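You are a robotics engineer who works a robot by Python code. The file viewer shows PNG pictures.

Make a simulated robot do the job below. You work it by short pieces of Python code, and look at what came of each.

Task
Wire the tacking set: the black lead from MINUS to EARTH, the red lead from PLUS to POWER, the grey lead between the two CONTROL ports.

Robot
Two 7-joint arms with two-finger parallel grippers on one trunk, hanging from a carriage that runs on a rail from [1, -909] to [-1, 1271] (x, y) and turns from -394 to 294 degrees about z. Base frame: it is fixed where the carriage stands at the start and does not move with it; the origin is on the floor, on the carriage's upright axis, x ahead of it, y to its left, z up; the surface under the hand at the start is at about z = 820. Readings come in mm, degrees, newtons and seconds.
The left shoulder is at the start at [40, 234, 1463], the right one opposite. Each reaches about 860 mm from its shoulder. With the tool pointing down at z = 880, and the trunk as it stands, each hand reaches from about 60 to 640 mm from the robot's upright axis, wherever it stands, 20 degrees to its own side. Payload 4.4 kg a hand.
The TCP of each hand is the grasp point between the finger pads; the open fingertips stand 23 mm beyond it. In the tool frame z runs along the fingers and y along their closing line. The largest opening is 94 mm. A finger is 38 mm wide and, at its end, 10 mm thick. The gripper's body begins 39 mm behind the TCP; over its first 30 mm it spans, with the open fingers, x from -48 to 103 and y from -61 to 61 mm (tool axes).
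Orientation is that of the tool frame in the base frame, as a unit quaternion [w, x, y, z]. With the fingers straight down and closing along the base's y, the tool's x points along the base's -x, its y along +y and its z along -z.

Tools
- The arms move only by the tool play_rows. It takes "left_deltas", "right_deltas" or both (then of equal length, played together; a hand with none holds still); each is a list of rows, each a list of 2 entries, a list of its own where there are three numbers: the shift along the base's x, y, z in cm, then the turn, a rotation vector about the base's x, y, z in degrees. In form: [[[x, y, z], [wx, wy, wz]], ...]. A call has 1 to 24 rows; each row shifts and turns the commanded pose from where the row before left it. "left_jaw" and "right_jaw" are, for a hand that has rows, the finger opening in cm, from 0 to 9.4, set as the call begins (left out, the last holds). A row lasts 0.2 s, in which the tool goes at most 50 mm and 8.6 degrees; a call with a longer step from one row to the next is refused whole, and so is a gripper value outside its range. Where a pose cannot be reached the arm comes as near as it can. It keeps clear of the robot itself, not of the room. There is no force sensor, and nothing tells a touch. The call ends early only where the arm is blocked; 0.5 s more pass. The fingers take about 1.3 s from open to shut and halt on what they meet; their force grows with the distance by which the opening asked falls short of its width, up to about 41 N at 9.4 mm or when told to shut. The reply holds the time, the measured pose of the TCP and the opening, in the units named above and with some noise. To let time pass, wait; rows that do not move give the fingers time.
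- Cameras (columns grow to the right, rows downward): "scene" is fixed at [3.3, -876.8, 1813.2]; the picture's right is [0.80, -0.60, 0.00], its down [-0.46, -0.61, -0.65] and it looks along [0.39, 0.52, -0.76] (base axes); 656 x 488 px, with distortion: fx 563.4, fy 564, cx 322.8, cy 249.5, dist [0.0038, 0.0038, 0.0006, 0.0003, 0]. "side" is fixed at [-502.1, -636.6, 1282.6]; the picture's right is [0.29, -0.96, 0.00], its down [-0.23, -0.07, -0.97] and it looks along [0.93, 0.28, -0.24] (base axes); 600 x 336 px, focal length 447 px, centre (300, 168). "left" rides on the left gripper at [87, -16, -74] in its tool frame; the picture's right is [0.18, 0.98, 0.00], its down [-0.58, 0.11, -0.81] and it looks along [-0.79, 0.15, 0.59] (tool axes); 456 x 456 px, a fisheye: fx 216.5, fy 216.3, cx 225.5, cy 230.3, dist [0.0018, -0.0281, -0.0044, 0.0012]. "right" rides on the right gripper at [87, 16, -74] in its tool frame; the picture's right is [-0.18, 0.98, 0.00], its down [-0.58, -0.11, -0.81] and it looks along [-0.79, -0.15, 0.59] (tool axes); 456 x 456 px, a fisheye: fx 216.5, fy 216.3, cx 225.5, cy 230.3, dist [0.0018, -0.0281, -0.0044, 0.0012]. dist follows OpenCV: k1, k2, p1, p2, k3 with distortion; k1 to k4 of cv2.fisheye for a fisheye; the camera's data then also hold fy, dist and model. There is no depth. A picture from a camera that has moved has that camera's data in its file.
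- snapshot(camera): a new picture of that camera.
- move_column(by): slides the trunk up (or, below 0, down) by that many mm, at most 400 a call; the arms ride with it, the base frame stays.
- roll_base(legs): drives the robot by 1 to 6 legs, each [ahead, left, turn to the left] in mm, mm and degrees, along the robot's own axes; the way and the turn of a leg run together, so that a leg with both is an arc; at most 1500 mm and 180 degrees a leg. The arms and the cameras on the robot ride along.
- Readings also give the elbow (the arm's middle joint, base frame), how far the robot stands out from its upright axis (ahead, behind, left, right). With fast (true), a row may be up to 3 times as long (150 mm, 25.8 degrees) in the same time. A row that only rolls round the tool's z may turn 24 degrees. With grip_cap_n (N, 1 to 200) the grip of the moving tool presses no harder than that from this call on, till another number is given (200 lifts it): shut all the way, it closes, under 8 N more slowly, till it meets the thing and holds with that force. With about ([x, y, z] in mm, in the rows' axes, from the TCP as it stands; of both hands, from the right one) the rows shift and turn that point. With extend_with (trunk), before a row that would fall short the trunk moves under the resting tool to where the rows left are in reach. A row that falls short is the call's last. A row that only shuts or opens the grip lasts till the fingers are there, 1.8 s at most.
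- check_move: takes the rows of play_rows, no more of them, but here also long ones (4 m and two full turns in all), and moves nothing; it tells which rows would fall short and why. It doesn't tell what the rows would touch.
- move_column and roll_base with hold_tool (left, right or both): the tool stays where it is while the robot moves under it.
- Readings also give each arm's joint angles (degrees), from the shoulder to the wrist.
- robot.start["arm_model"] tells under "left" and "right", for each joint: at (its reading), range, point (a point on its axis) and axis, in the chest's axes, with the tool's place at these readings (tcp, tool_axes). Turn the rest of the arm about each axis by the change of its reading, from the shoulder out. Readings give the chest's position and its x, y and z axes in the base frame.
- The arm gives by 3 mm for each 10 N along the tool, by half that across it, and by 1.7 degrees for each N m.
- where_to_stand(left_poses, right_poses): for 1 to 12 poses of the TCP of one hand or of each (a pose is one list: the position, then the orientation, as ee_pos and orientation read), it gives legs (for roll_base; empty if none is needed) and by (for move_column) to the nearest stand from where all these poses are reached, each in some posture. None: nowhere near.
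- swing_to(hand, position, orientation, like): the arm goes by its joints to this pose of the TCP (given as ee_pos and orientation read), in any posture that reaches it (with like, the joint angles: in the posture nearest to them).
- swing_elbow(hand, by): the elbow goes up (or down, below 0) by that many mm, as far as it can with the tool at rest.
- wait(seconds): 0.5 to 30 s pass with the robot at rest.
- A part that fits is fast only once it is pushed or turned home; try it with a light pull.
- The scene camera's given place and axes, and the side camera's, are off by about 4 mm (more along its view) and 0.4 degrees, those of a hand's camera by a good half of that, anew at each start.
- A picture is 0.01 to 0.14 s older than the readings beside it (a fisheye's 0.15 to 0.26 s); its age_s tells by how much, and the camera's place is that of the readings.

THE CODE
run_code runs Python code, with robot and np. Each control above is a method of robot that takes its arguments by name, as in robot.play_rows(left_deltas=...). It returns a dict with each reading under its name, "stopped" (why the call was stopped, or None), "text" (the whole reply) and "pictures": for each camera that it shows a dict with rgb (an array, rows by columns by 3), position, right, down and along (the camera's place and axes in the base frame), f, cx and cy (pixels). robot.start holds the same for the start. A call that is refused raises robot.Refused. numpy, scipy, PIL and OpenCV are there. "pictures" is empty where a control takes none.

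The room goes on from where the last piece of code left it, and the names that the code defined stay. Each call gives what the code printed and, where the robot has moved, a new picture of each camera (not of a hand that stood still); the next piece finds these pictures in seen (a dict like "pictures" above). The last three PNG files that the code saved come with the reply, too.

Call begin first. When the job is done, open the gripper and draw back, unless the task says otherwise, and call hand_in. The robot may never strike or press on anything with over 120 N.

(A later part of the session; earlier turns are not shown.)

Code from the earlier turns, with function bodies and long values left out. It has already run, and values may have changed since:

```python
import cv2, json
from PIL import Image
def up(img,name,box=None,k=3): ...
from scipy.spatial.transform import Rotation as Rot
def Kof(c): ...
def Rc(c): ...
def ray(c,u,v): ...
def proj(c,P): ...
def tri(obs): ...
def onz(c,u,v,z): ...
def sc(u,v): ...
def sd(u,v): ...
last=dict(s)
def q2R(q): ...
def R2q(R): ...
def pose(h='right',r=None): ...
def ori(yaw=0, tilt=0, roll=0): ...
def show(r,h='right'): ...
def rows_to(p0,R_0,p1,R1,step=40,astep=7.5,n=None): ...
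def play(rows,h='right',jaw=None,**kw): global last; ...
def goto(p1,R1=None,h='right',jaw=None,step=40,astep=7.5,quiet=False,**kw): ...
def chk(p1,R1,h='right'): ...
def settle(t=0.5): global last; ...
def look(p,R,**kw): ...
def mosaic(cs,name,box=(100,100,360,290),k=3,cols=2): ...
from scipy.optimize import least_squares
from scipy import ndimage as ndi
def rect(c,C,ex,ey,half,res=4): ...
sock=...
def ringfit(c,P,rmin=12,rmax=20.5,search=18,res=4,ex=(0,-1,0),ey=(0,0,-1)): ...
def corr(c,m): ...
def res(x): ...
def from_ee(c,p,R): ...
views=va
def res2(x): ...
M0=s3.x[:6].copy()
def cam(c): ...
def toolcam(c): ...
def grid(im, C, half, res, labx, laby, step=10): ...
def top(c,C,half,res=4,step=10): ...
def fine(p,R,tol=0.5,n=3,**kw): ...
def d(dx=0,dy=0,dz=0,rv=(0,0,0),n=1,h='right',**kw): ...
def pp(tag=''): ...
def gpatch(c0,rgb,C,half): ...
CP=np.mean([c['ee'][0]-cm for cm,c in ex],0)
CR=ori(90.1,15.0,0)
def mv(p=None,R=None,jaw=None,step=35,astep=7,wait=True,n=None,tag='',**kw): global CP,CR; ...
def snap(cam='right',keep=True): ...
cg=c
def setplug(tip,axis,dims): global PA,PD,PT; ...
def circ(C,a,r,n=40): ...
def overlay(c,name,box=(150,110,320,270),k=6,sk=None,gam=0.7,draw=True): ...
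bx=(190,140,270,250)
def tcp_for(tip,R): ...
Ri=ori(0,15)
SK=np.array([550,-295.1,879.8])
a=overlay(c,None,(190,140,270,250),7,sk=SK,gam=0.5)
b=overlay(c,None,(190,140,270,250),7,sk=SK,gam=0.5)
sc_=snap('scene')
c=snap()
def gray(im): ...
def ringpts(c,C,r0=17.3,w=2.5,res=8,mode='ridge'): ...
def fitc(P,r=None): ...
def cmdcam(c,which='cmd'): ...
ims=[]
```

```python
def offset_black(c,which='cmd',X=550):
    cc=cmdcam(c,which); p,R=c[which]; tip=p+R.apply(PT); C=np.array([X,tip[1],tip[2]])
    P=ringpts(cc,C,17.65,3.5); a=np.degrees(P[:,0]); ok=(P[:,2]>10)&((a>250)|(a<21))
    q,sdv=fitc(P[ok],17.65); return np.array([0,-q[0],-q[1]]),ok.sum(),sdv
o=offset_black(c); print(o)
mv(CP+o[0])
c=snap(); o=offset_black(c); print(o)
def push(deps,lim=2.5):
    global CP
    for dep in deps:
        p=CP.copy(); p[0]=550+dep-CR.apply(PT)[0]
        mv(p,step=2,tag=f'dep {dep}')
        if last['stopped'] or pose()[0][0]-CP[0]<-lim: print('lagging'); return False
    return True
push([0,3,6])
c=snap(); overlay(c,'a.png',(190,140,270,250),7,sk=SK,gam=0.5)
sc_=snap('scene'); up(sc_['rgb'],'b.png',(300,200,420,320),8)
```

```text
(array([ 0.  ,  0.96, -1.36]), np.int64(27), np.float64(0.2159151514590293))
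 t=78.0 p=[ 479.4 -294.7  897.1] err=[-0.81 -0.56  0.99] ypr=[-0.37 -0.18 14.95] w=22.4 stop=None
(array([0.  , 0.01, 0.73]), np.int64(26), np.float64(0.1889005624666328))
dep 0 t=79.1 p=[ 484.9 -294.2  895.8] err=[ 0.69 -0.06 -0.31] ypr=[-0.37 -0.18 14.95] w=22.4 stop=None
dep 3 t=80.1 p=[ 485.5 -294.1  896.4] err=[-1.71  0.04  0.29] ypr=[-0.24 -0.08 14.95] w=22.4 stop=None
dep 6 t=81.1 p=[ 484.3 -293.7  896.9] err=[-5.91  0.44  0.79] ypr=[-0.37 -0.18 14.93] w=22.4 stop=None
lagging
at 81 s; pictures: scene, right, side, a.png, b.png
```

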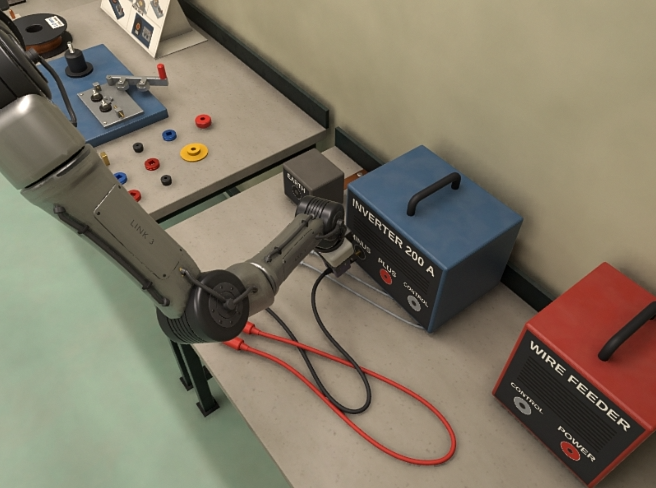

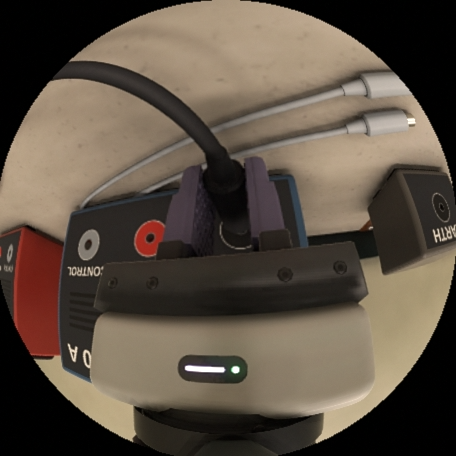

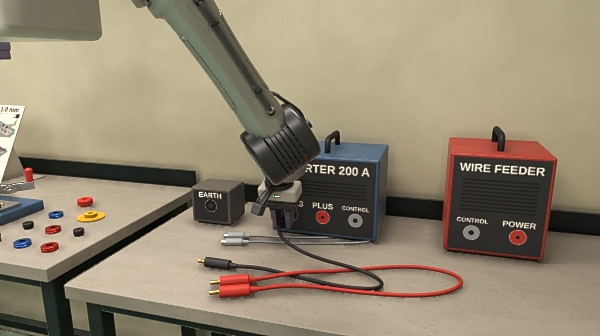

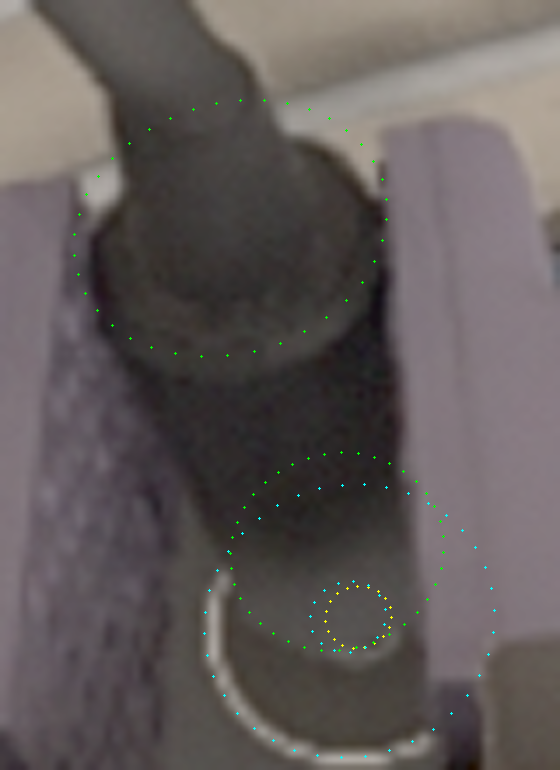

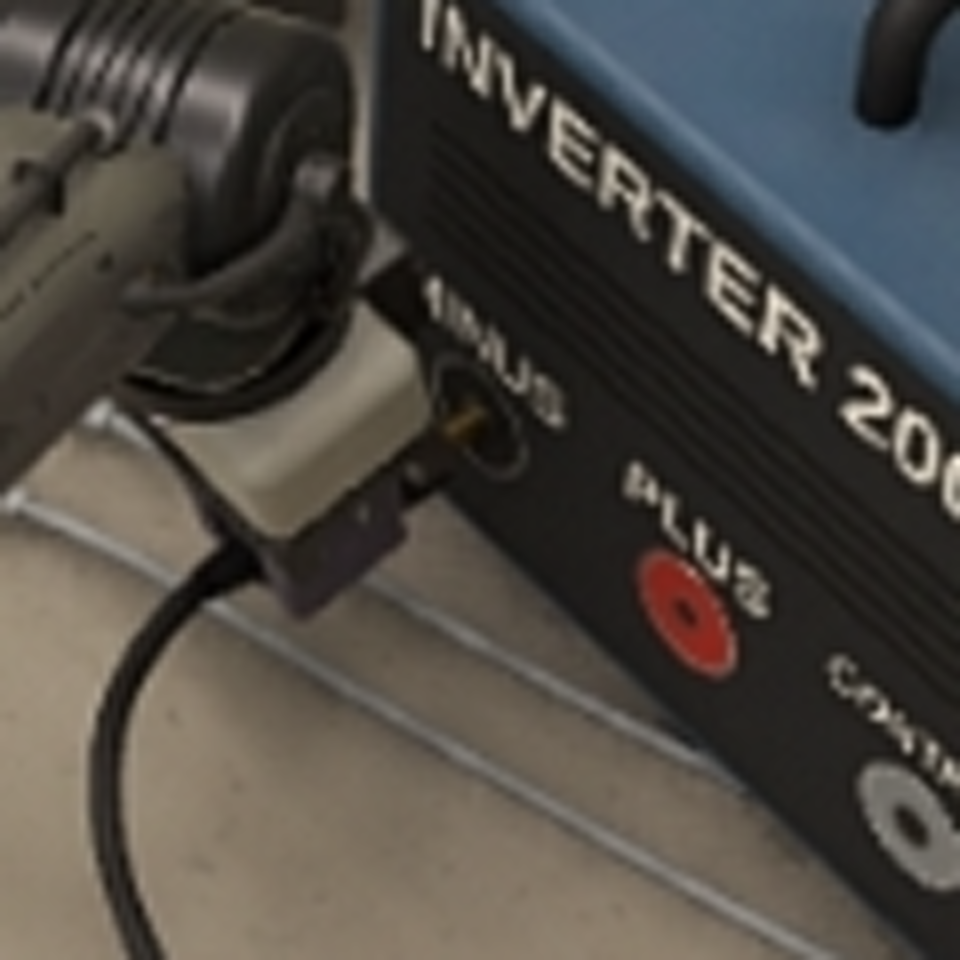

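```python
cc2=views[-1]
mv([480,CP[1],CP[2]],step=3,tag='back')
def contact_off(c,dep=0):
    d_=dict(c); p,R=c['cmd']; p=p.copy(); p[0]=550+dep-R.apply(PT)[0]; d_['cmd']=(p,R); return offset_black(d_)
print('contact 2',contact_off(cc2)); 
for v in views[-7:]: print(v['cmd'][0],v['ee_meas'][0])
print('contact 1',contact_off(views[-4]))
# plug outline on the plane of its shoulder, in the picture with a bright background
ims=[]
for v in (views[15],views[16]):
    tc=toolcam(v); ey=np.array([0,-1.,0]); ez=np.cross(PA,ey); ez*=np.sign(ez[2])
    C=PT-PA*PD['pin']
    im=rect(tc,C,ey,ez,20,16); im=(255*(im/255.)**.6).astype(np.uint8)
    im=grid(im,C,20,16,lambda a:-a,lambda b:-b,5); cv2.circle(im,(320,320),int(11.6*16),(255,0,0),1); ims.append(im)
Image.fromarray(np.hstack(ims)).save('a.png')
```

```text
back t=82.7 p=[ 480.5 -295.   898.3] err=[ 0.5  -0.86  2.19] ypr=[-0.37 -0.18 14.95] w=22.4 stop=None
contact 2 (array([ 0.  , -0.19,  0.17]), np.int64(27), np.float64(0.13524129617169373))
[ 362.5 -213.   900. ] [ 362.7 -210.9  900. ]
[ 445. -295.  898.] [ 445.1 -295.2  898.5]
[ 478.21 -295.1   897.47] [ 478.9 -295.2  898.7]
[ 488.21 -295.1   897.47] [ 484.  -295.5  896.8]
[ 480.21 -295.1   897.47] [ 480.9 -295.4  898.3]
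[ 480.21 -294.14  896.11] [ 479.4 -294.7  897.1]
[ 490.21 -294.14  896.11] [ 484.3 -293.7  896.9]
contact 1 (array([ 0.  , -0.11, -0.51]), np.int64(27), np.float64(0.1661126934445284))
at 83 s; pictures: scene, right, side, a.png
```

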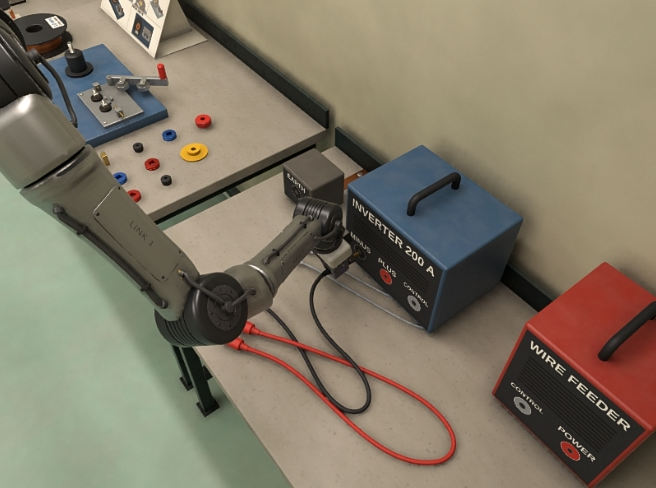

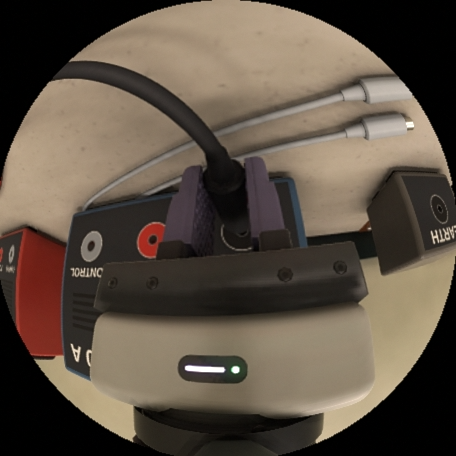

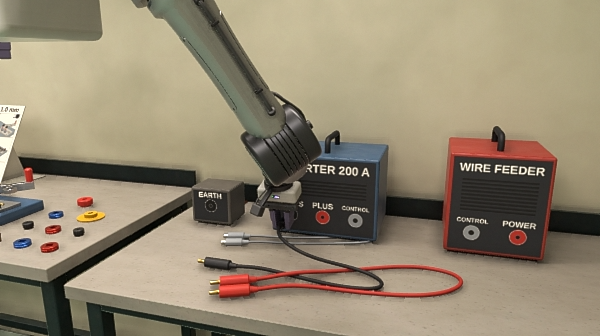

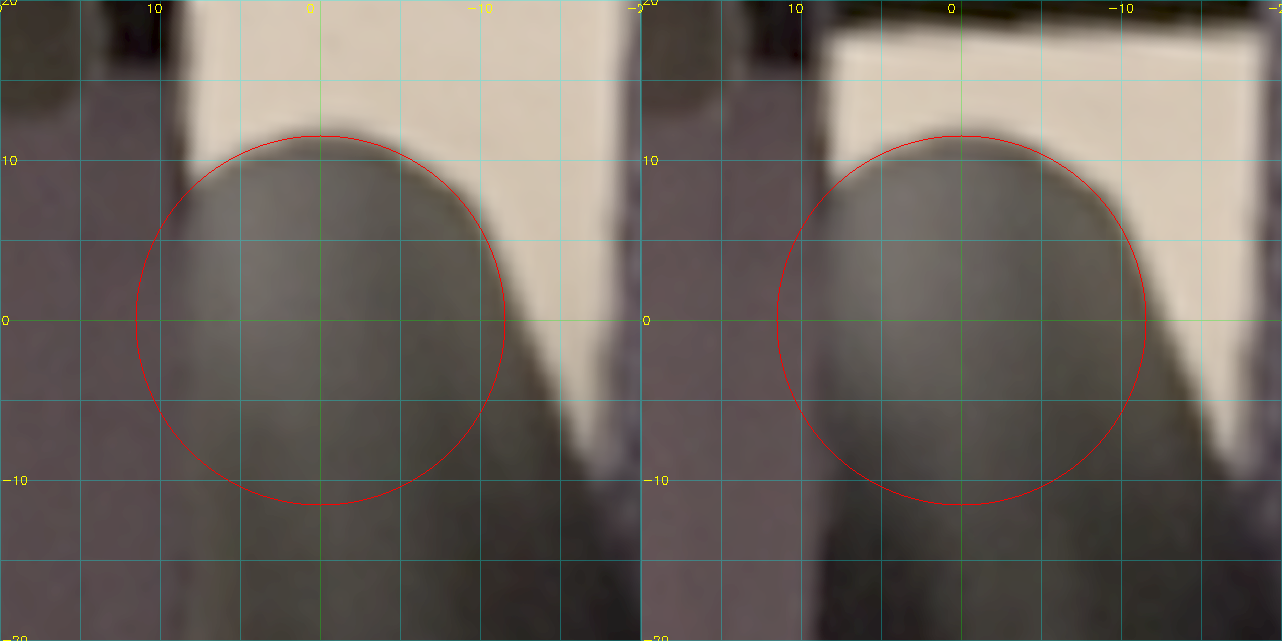

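```python
def relpose(c0,c1,which='cmd'):
    # pose change of the tool between two pictures, from tracked points on the panel and table
    k0=cmdcam(c0,which)
    g0=cv2.cvtColor(c0['rgb'],cv2.COLOR_RGB2GRAY); g1=cv2.cvtColor(c1['rgb'],cv2.COLOR_RGB2GRAY)
    m=np.zeros((456,456),np.uint8); cv2.circle(m,(226,230),212,255,-1); m[235:,85:385]=0; m[150:240,160:295]=0; m[300:]=0
    pts=cv2.goodFeaturesToTrack(g0,300,0.003,4,mask=m)
    p1,st,er=cv2.calcOpticalFlowPyrLK(g0,g1,pts,None,winSize=(11,11),maxLevel=2)
    P=[];U=[]
    for a,b,s_ in zip(pts[:,0],p1[:,0],st[:,0]):
        if not s_: continue
        o,dd=ray(k0,*a); ts=[]
        if dd[2]<0: ts.append((822-o[2])/dd[2])
        if dd[0]>0: ts.append((550-o[0])/dd[0])
        if not ts: continue
        X=o+dd*min(ts)
        if X[0]<549 and X[0]<460: continue
        if X[0]>549 and not(-515<X[1]<-250 or -105<X[1]<-15 or -890<X[1]<-690): continue
        P.append(X);U.append(b)
    P=np.array(P);U=np.array(U); p,R=c0[which]
    f=lambda x:(proj(corr(from_ee(c1,p+x[:3],Rot.from_rotvec(x[3:],degrees=True)*R),M0),P)-U).ravel()
    s_=least_squares(f,np.zeros(6),loss='cauchy',f_scale=0.2)
    return s_.x,len(P),np.median(np.abs(s_.fun))
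c=snap()
for v in views[-6:]: print(v['cmd'][0]-views[-4]['cmd'][0],relpose(views[-4],v))
chk([505,-294.5,896.5],ori(0,15))
```

```text
[-2.  0.  0.] (array([-1.38, -0.29, -0.19,  0.02,  0.2 ,  0.07]), 80, np.float64(0.13797151443966982))
[8. 0. 0.] (array([ 4.62,  0.96, -1.02,  0.02,  0.16,  0.07]), 80, np.float64(0.37766239699730875))
[0. 0. 0.] (array([ 0., -0., -0.,  0.,  0.,  0.]), 80, np.float64(1.5184160702119698e-06))
[ 0.    0.96 -1.36] (array([-0.44,  0.65, -1.75,  0.01,  0.26,  0.07]), 80, np.float64(0.17965940716189266))
[10.    0.96 -1.36] (array([ 4.46,  0.73, -1.51, -0.02,  0.18,  0.06]), 80, np.float64(0.10951860373556599))
[-0.21  0.96 -1.36] (array([-0.38,  0.36, -1.64,  0.01,  0.06,  0.07]), 80, np.float64(0.11997257228310332))
every row is in reach
at 83 s; pictures: scene, side
```

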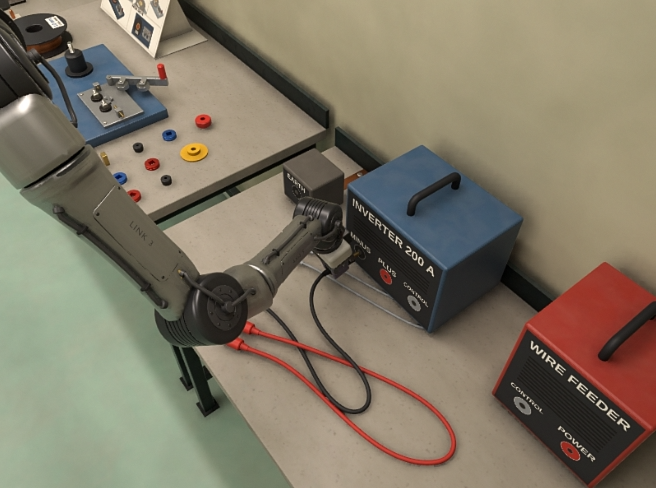

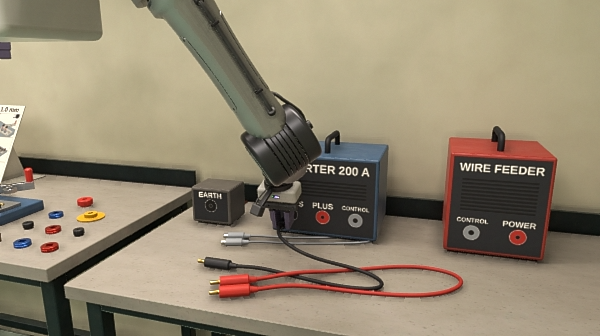

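```python
ref=views[-4]
mv([480,-294.3,896.3])
for dep in (1,3,5,7,9):
    p=CP.copy(); p[0]=550+dep-CR.apply(PT)[0]
    mv(p,step=2,tag=f'dep {dep}')
    c=snap(); print('    ',relpose(ref,c),last['chest position'],last['right_joint angles'])
    if last['stopped']: break
overlay(c,'a.png',(190,140,270,250),7,sk=SK,gam=0.5)
sc_=snap('scene'); up(sc_['rgb'],'b.png',(300,200,420,320),8)
```

```text
t=83.5 p=[ 480.6 -294.9  898.3] err=[ 0.6 -0.6  2. ] ypr=[-0.37 -0.18 14.95] w=22.4 stop=None
dep 1 t=85.0 p=[ 484.1 -294.1  897.2] err=[-1.11  0.2   0.9 ] ypr=[-0.24 -0.08 14.95] w=22.4 stop=None
     (array([ 4.02,  0.62, -1.82,  0.06,  0.21,  0.09]), 80, np.float64(0.24300640955266317)) [0.0, -0.5, 1463.1] [15.0, 30.3, -35.2, 80.1, 27.1, -64.2, 26.8]
dep 3 t=85.9 p=[ 484.1 -294.1  897.2] err=[-3.11  0.2   0.9 ] ypr=[-0.24 -0.08 14.95] w=22.4 stop=None
     (array([ 3.96,  0.73, -1.53,  0.07,  0.43,  0.12]), 78, np.float64(0.4922232929306105)) [-0.3, -0.5, 1463.1] [15.1, 30.2, -35.2, 80.0, 27.1, -64.2, 26.7]
dep 5 t=87.0 p=[ 484.3 -293.9  897.4] err=[-4.91  0.4   1.1 ] ypr=[-0.24 -0.08 14.93] w=22.4 stop=None
     (array([ 4.19,  0.62, -1.77, -0.03,  0.15,  0.09]), 79, np.float64(0.16802049031043964)) [-1.2, -1.1, 1462.4] [15.2, 30.1, -35.2, 79.9, 27.1, -64.4, 26.7]
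dep 7 t=87.8 p=[ 484.4 -293.9  897.5] err=[-6.81  0.4   1.2 ] ypr=[-0.24 -0.08 14.93] w=22.4 stop=None
     (array([ 4.32,  0.77, -1.65, -0.04,  0.21,  0.06]), 80, np.float64(0.099864046706017)) [-1.4, -1.1, 1462.4] [15.3, 30.1, -35.2, 79.8, 27.1, -64.4, 26.7]
dep 9 t=88.8 p=[ 484.5 -293.9  897.6] err=[-8.71  0.4   1.3 ] ypr=[-0.24 -0.08 14.82] w=22.4 stop=None
     (array([ 4.51,  0.62, -1.53, -0.01,  0.24,  0.17]), 79, np.float64(0.1591298034504831)) [-1.3, -1.3, 1461.7] [15.5, 30.1, -35.2, 79.7, 27.2, -64.5, 26.6]
at 89 s; pictures: scene, right, side, a.png, b.png
```

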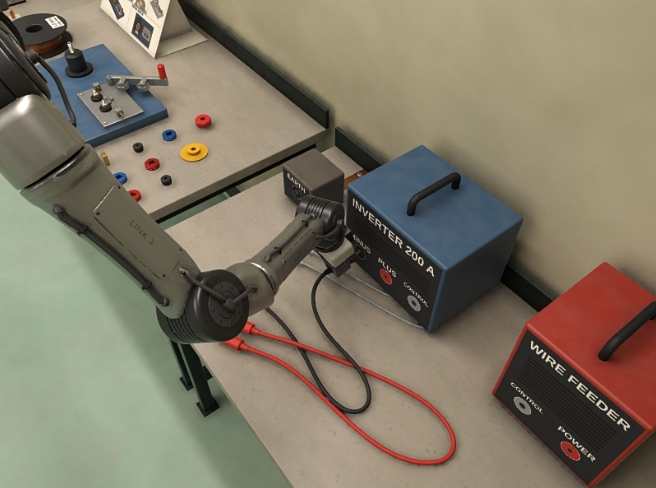

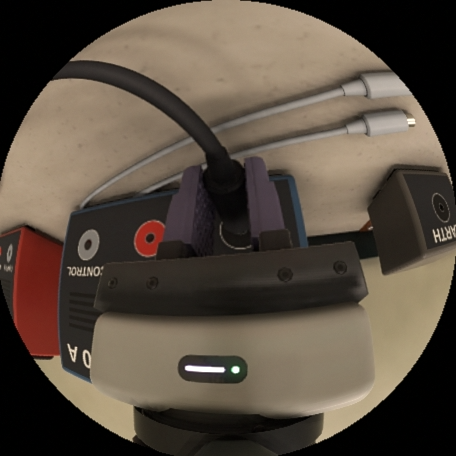

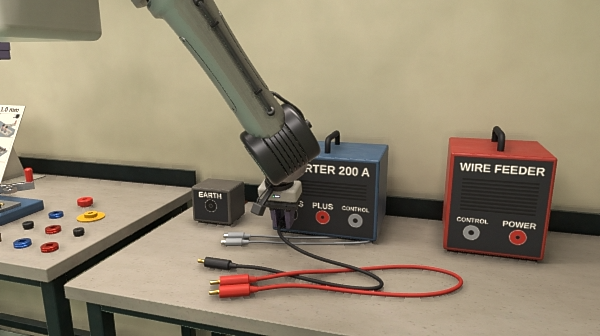

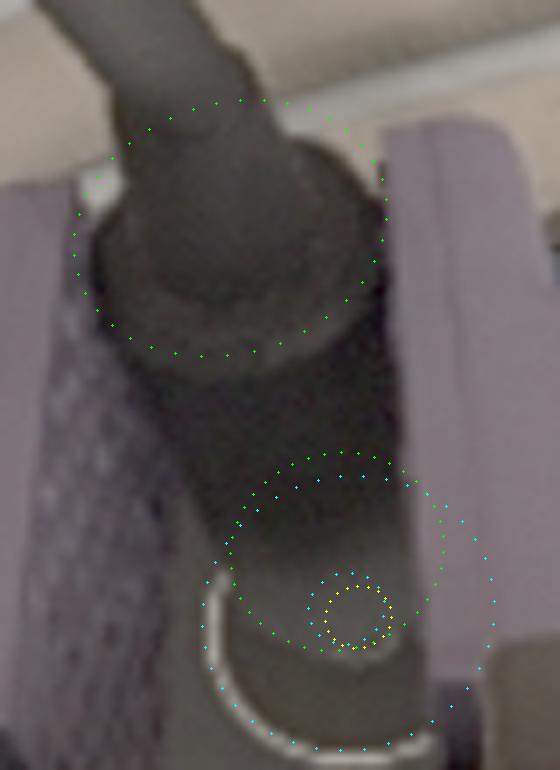

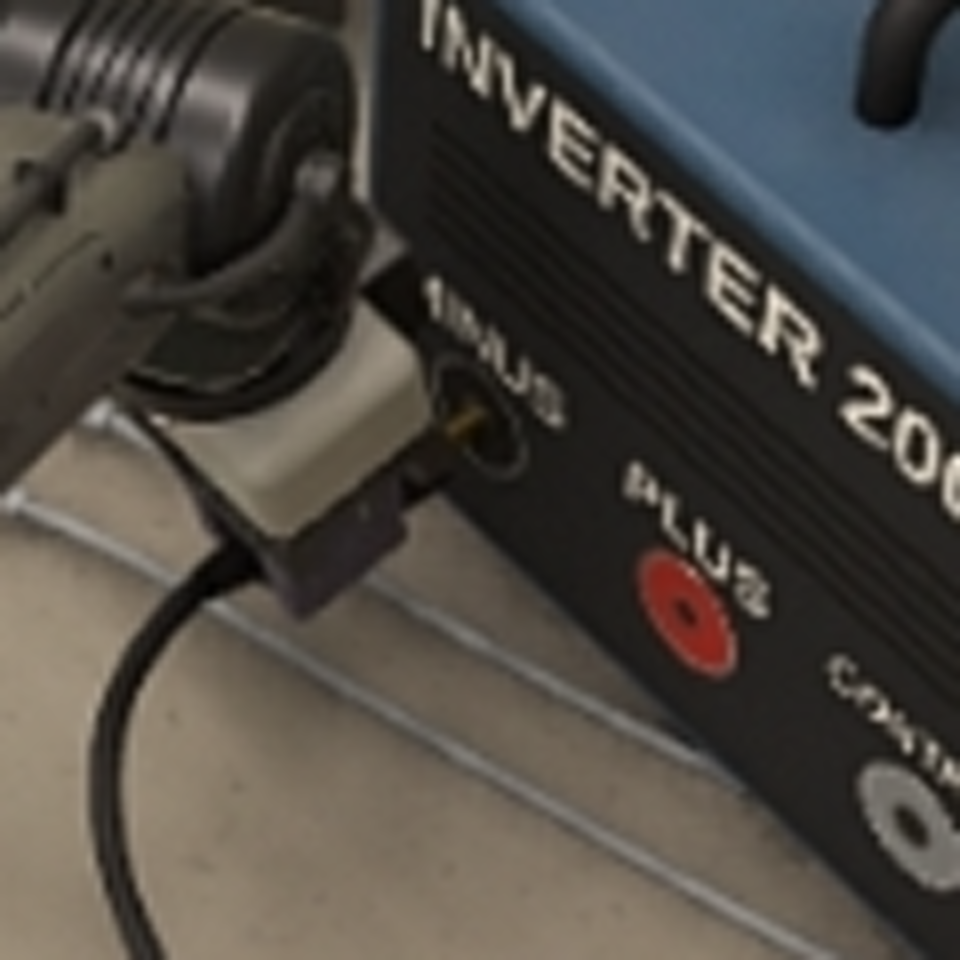

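```python
def setdep(dep,y=None,z=None,**kw):
    p=CP.copy(); p[0]=550+dep-CR.apply(PT)[0]
    if y is not None: p[1]=y
    if z is not None: p[2]=z
    return mv(p,step=kw.pop('step',2),**kw)
setdep(-2,step=4)
y0,z0=-294.4,896.3
res_=[]
for dy,dz in [(0,1.3),(0,-1.3),(-1.3,0),(1.3,0)]:
    setdep(-2,y0+dy,z0+dz,wait=False)
    setdep(2.5,tag=f'{dy,dz}')
    c=snap(); r=relpose(ref,c); print('    ',r, contact_off(c)[0])
    if r[0][0]>5.7: print('in'); break
    setdep(-2,wait=False,step=3)
```

```text
t=90.4 p=[ 482.1 -295.2  897.1] err=[-0.11 -0.9   0.8 ] ypr=[-0.37 -0.18 14.95] w=22.4 stop=None
 t=91.0 p=[ 481.6 -294.8  897.6] err=[-0.61 -0.4   0.  ] ypr=[-0.37 -0.18 14.95] w=22.4 stop=None
(0, 1.3) t=92.3 p=[ 486.5 -294.3  898.9] err=[-0.21  0.1   1.3 ] ypr=[-0.24 -0.08 14.93] w=22.4 stop=None
     (array([ 5.94,  1.02, -0.75,  0.04,  0.12,  0.09]), 80, np.float64(0.09256408332402088)) [ 0.   -0.65 -1.1 ]
in
at 92 s; pictures: scene, side
```

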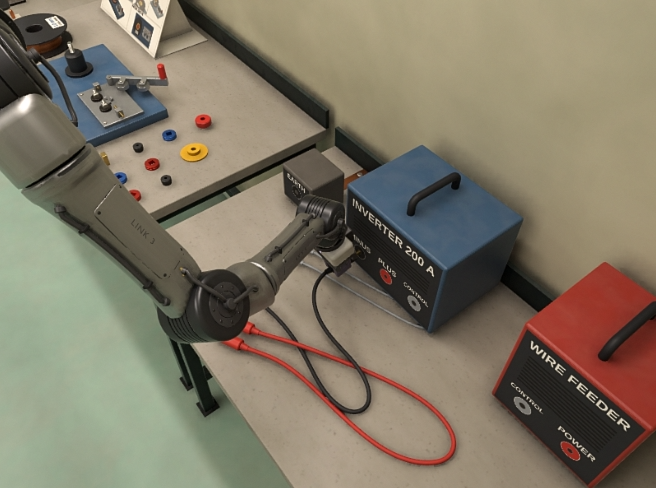

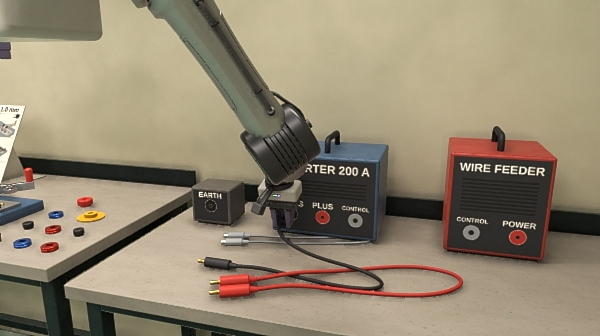

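```python
print('offset when in',contact_off(c,2))
cin=c
for dep in (6,10,14,18,21,23):
    setdep(dep,tag=f'dep {dep}')
    if last['stopped'] or pose()[0][0]-CP[0]<-4.5: break
c=snap(); overlay(c,'a.png',(190,140,270,250),7,gam=0.5)
sc_=snap('scene'); up(sc_['rgb'],'b.png',(300,200,420,320),8)
```

```text
offset when in (array([ 0.  , -0.29, -0.48]), np.int64(27), np.float64(0.1811373686566352))
dep 6 t=93.5 p=[ 488.4 -293.4  897. ] err=[-1.81  1.   -0.6 ] ypr=[-0.24 -0.08 14.82] w=22.4 stop=None
dep 10 t=94.7 p=[ 492.5 -294.6  897.9] err=[-1.71 -0.2   0.3 ] ypr=[-0.24 -0.08 14.93] w=22.4 stop=None
dep 14 t=95.9 p=[ 494.6 -293.3  897. ] err=[-3.61  1.1  -0.6 ] ypr=[-0.11  0.01 14.7 ] w=22.4 stop=None
dep 18 t=96.9 p=[ 496.3 -293.7  897.9] err=[-5.91  0.7   0.3 ] ypr=[-0.11  0.01 14.59] w=22.4 stop=None
at 97 s; pictures: scene, right, side, a.png, b.png
```

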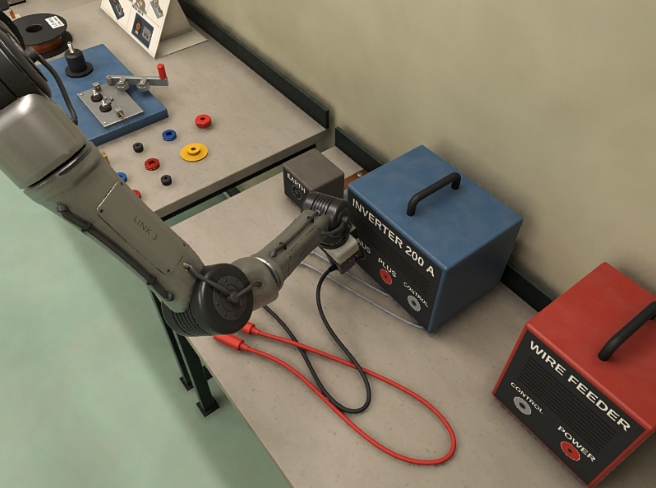

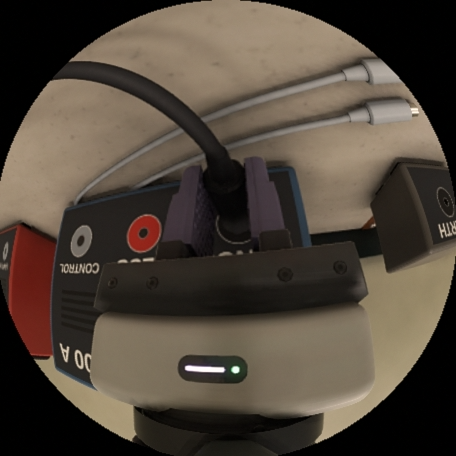

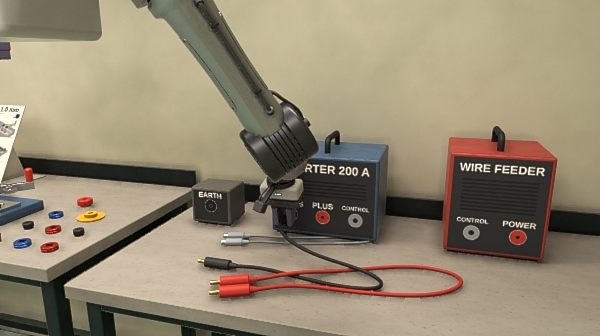

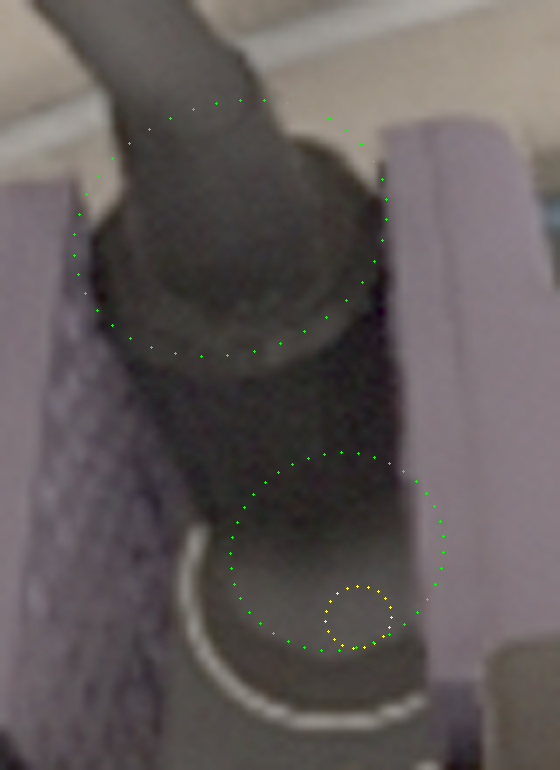

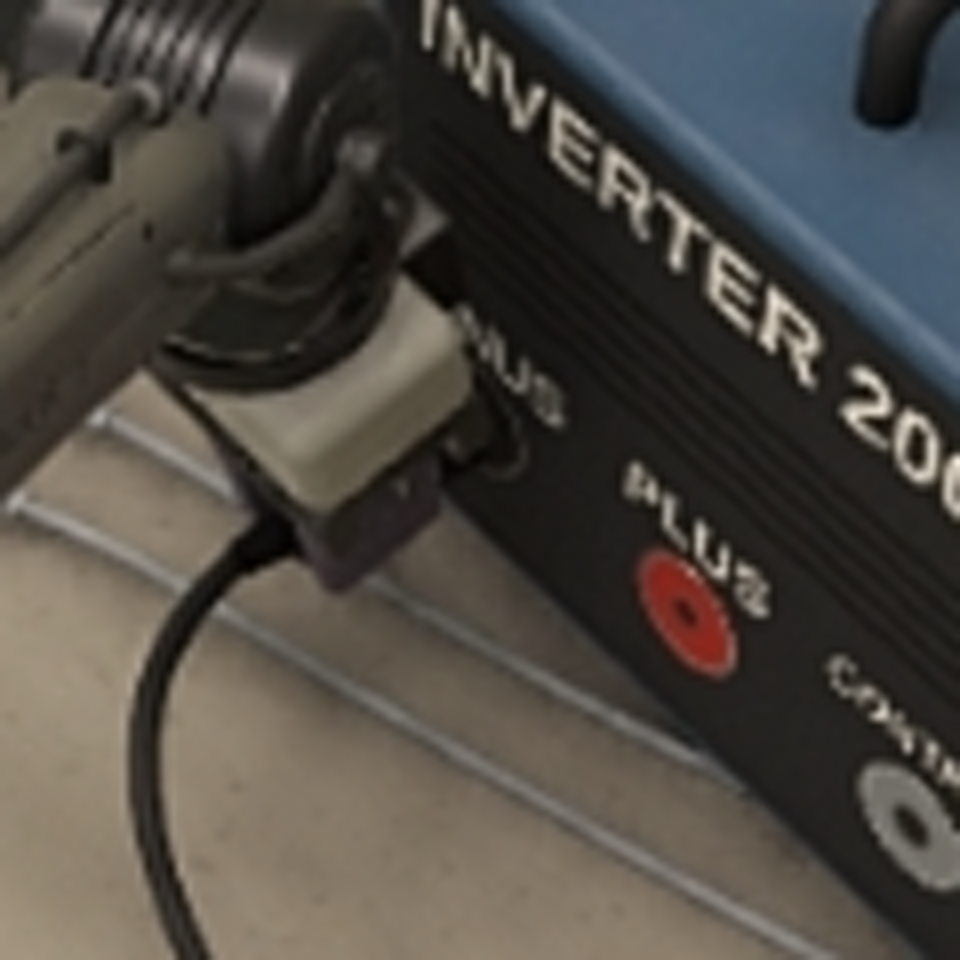

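```python
for dep in (20,22,24,26,28):
    setdep(dep,tag=f'dep {dep}')
    if last['stopped'] or pose()[0][0]-CP[0]<-9: break
c=snap(); overlay(c,'a.png',(190,140,270,250),7,gam=0.5)
sc_=snap('scene'); up(sc_['rgb'],'b.png',(300,200,420,320),8)
```

```text
dep 20 t=97.9 p=[ 498.4 -294.9  898.8] err=[-5.81 -0.5   1.2 ] ypr=[-0.11  0.01 14.7 ] w=22.4 stop=None
dep 22 t=98.8 p=[ 499.8 -294.3  898.3] err=[-6.41  0.1   0.7 ] ypr=[-0.13 -0.1  14.48] w=22.4 stop=None
dep 24 t=99.8 p=[ 503.1 -293.7  898.7] err=[-5.11  0.7   1.1 ] ypr=[-0.13 -0.1  14.59] w=22.4 stop=None
dep 26 t=100.7 p=[ 502.6 -293.4  898.6] err=[-7.61  1.    1.  ] ypr=[-0.03 -0.23 14.82] w=22.4 stop=None
dep 28 t=101.5 p=[ 502.6 -293.4  898.7] err=[-9.61  1.    1.1 ] ypr=[-0.11  0.01 14.7 ] w=22.4 stop=None
at 102 s; pictures: scene, right, side, a.png, b.png
```

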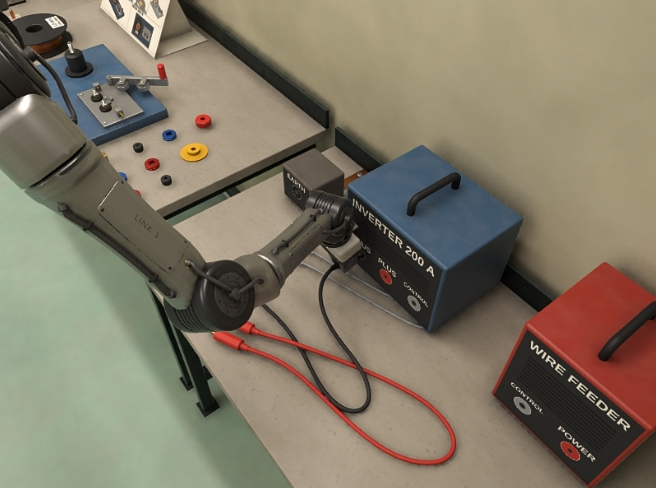

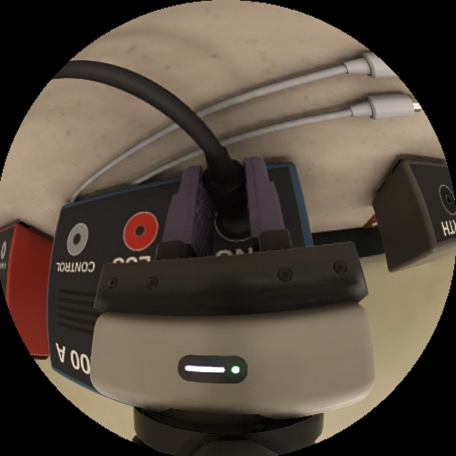

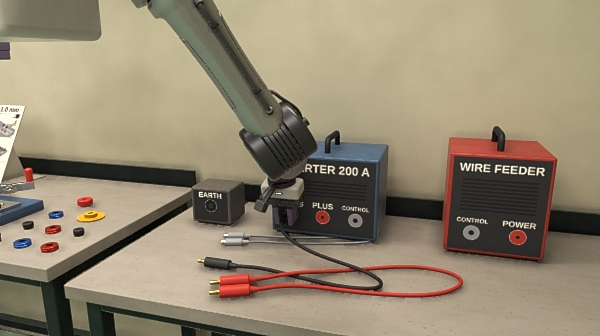

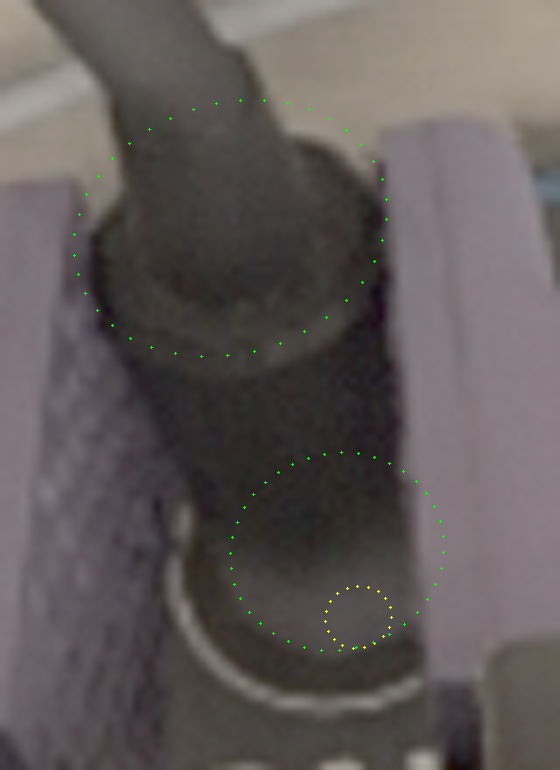

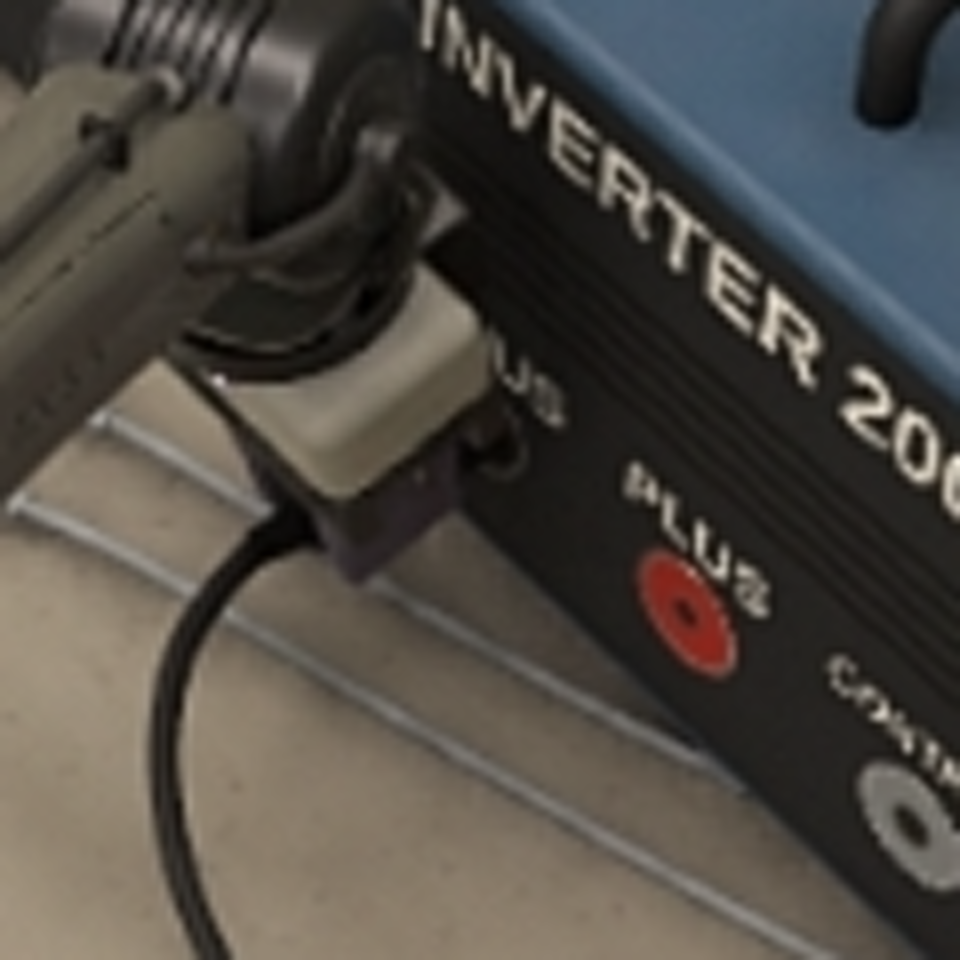

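```python
chome=c
for dep in (22,18.5,16,14.5):
    setdep(dep,tag=f'dep {dep}',step=3)
    c=snap(); print('    ',relpose(chome,c)[0])
setdep(25,tag='repress'); c=snap(); print('    ',relpose(chome,c)[0])
setdep(19,tag='neutral',step=3)
mv(jaw=45); settle(0.5)
mv(CP+[-10,0,45],step=15)
mv([440,-340,960],ori(30,15))
c=snap(); up(c['rgb'],'a.png',(130,110,330,270),6)
sc_=snap('scene'); up(sc_['rgb'],'b.png',(300,200,420,320),8)
```

```text
dep 22 t=102.6 p=[ 502.6 -293.4  898.6] err=[-3.61  1.    1.  ] ypr=[-0.11  0.01 14.82] w=22.4 stop=None
     [-0.03  0.06 -0.11 -0.01 -0.1  -0.02]
dep 18.5 t=103.8 p=[ 502.6 -293.4  898.6] err=[-0.11  1.    1.  ] ypr=[-0.11  0.01 14.82] w=22.4 stop=None
     [-0.04  0.06 -0.13  0.01 -0.15 -0.02]
dep 16 t=104.7 p=[ 502.6 -293.3  898.6] err=[2.39 1.1  1.  ] ypr=[-0.11  0.01 14.82] w=22.4 stop=None
     [-0.06  0.14 -0.26 -0.03 -0.29 -0.05]
dep 14.5 t=105.6 p=[ 502.5 -293.3  898.5] err=[3.79 1.1  0.9 ] ypr=[-0.    0.   14.93] w=22.4 stop=None
     [-0.14  0.17 -0.44 -0.03 -0.47 -0.07]
repress t=107.6 p=[ 502.6 -293.4  898.6] err=[-6.61  1.    1.  ] ypr=[-0.    0.   14.82] w=22.4 stop=None
     [-0.05  0.04 -0.19 -0.01 -0.22  0.03]
neutral t=108.8 p=[ 502.6 -293.3  898.5] err=[-0.61  1.1   0.9 ] ypr=[-0.13 -0.1  14.93] w=22.4 stop=None
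 t=110.1 p=[ 502.1 -296.3  898.3] err=[-1.11 -1.9   0.7 ] ypr=[-0.13 -0.1  14.93] w=45.5 stop=None
 t=112.4 p=[ 491.6 -294.2  943.1] err=[-1.61  0.2   0.5 ] ypr=[-0.13 -0.1  14.93] w=45.5 stop=None
 t=114.4 p=[ 439.  -341.1  960.9] err=[-1.  -1.1  0.9] ypr=[30.04 -0.15 15.2 ] w=45.5 stop=None
at 114 s; pictures: scene, right, side, a.png, b.png
```

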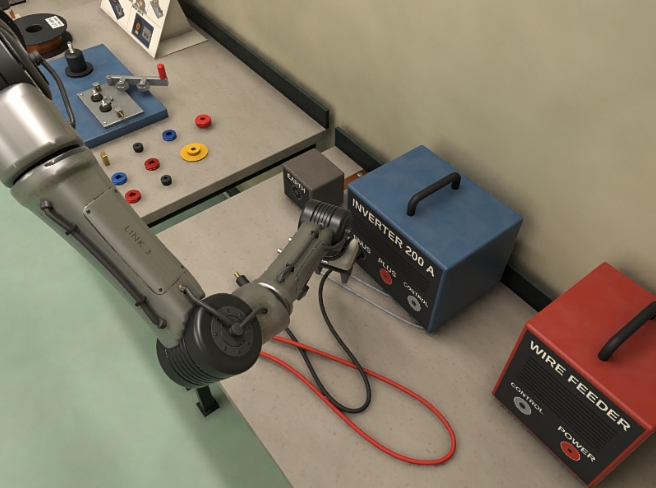

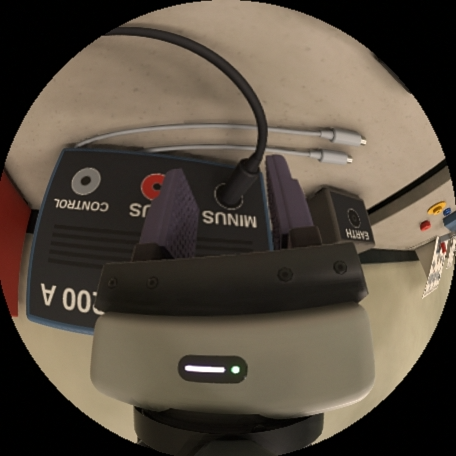

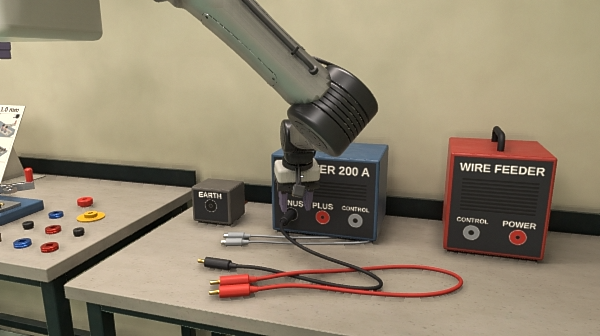

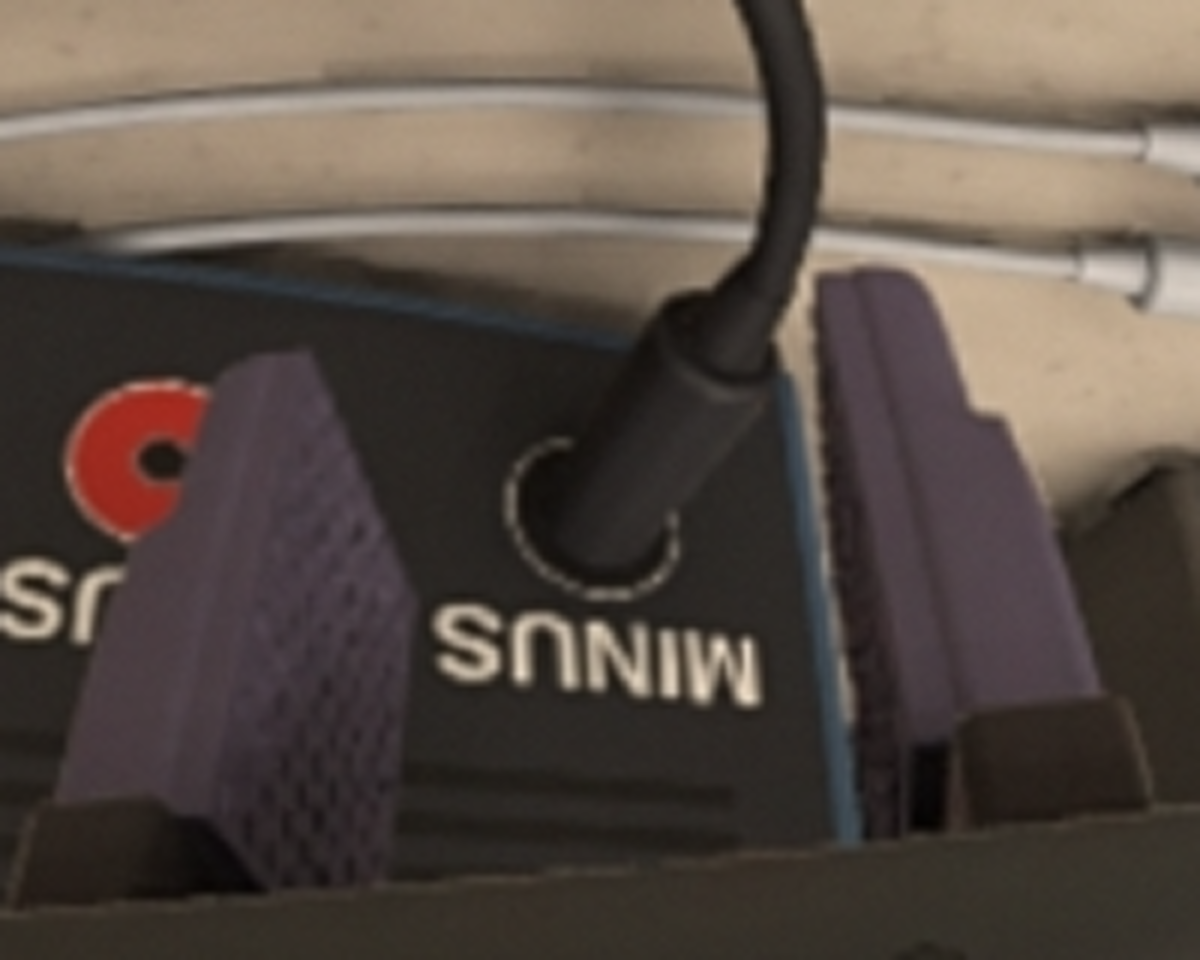

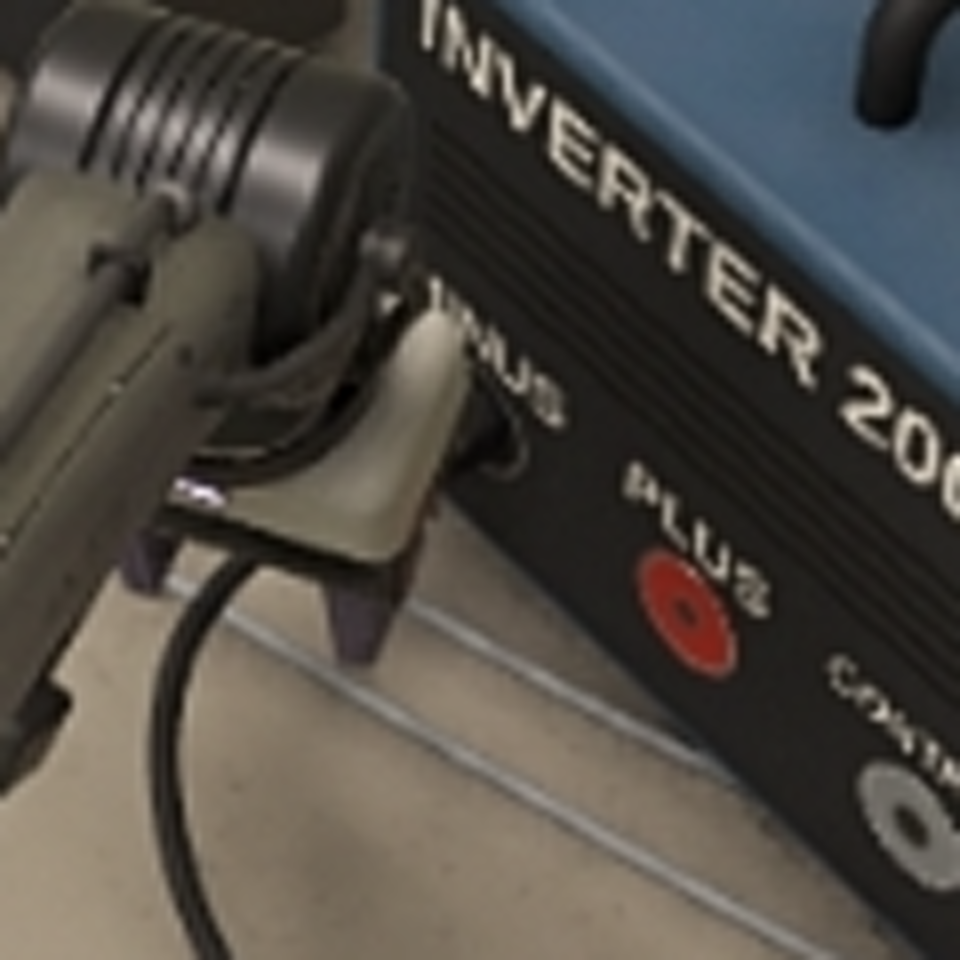

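```python
mv([380,-260,970],ori(60,15),jaw=40,wait=False)
mv([321.5,-160,920],ori(90,0))
c1=snap()
mv([321.5,-213,890],ori(90,15))
c2=snap()
Image.fromarray(np.hstack([top(cam(v),[320,-195,831.6],(65,40),7) for v in (c1,c2)])).save('a.png')
```

```text
t=115.7 p=[ 379.9 -259.6  970.7] err=[-0.1  0.4  0.7] ypr=[59.63 -0.13 15.03] w=40.7 stop=None
 t=117.7 p=[ 322.5 -160.   921. ] err=[1. 0. 1.] ypr=[90.   -0.08 -0.08] w=40.7 stop=None
 t=119.3 p=[ 322.2 -211.1  890.2] err=[0.7 1.9 0.2] ypr=[90.    0.   15.11] w=40.7 stop=None
at 119 s; pictures: scene, right, side, a.png
```

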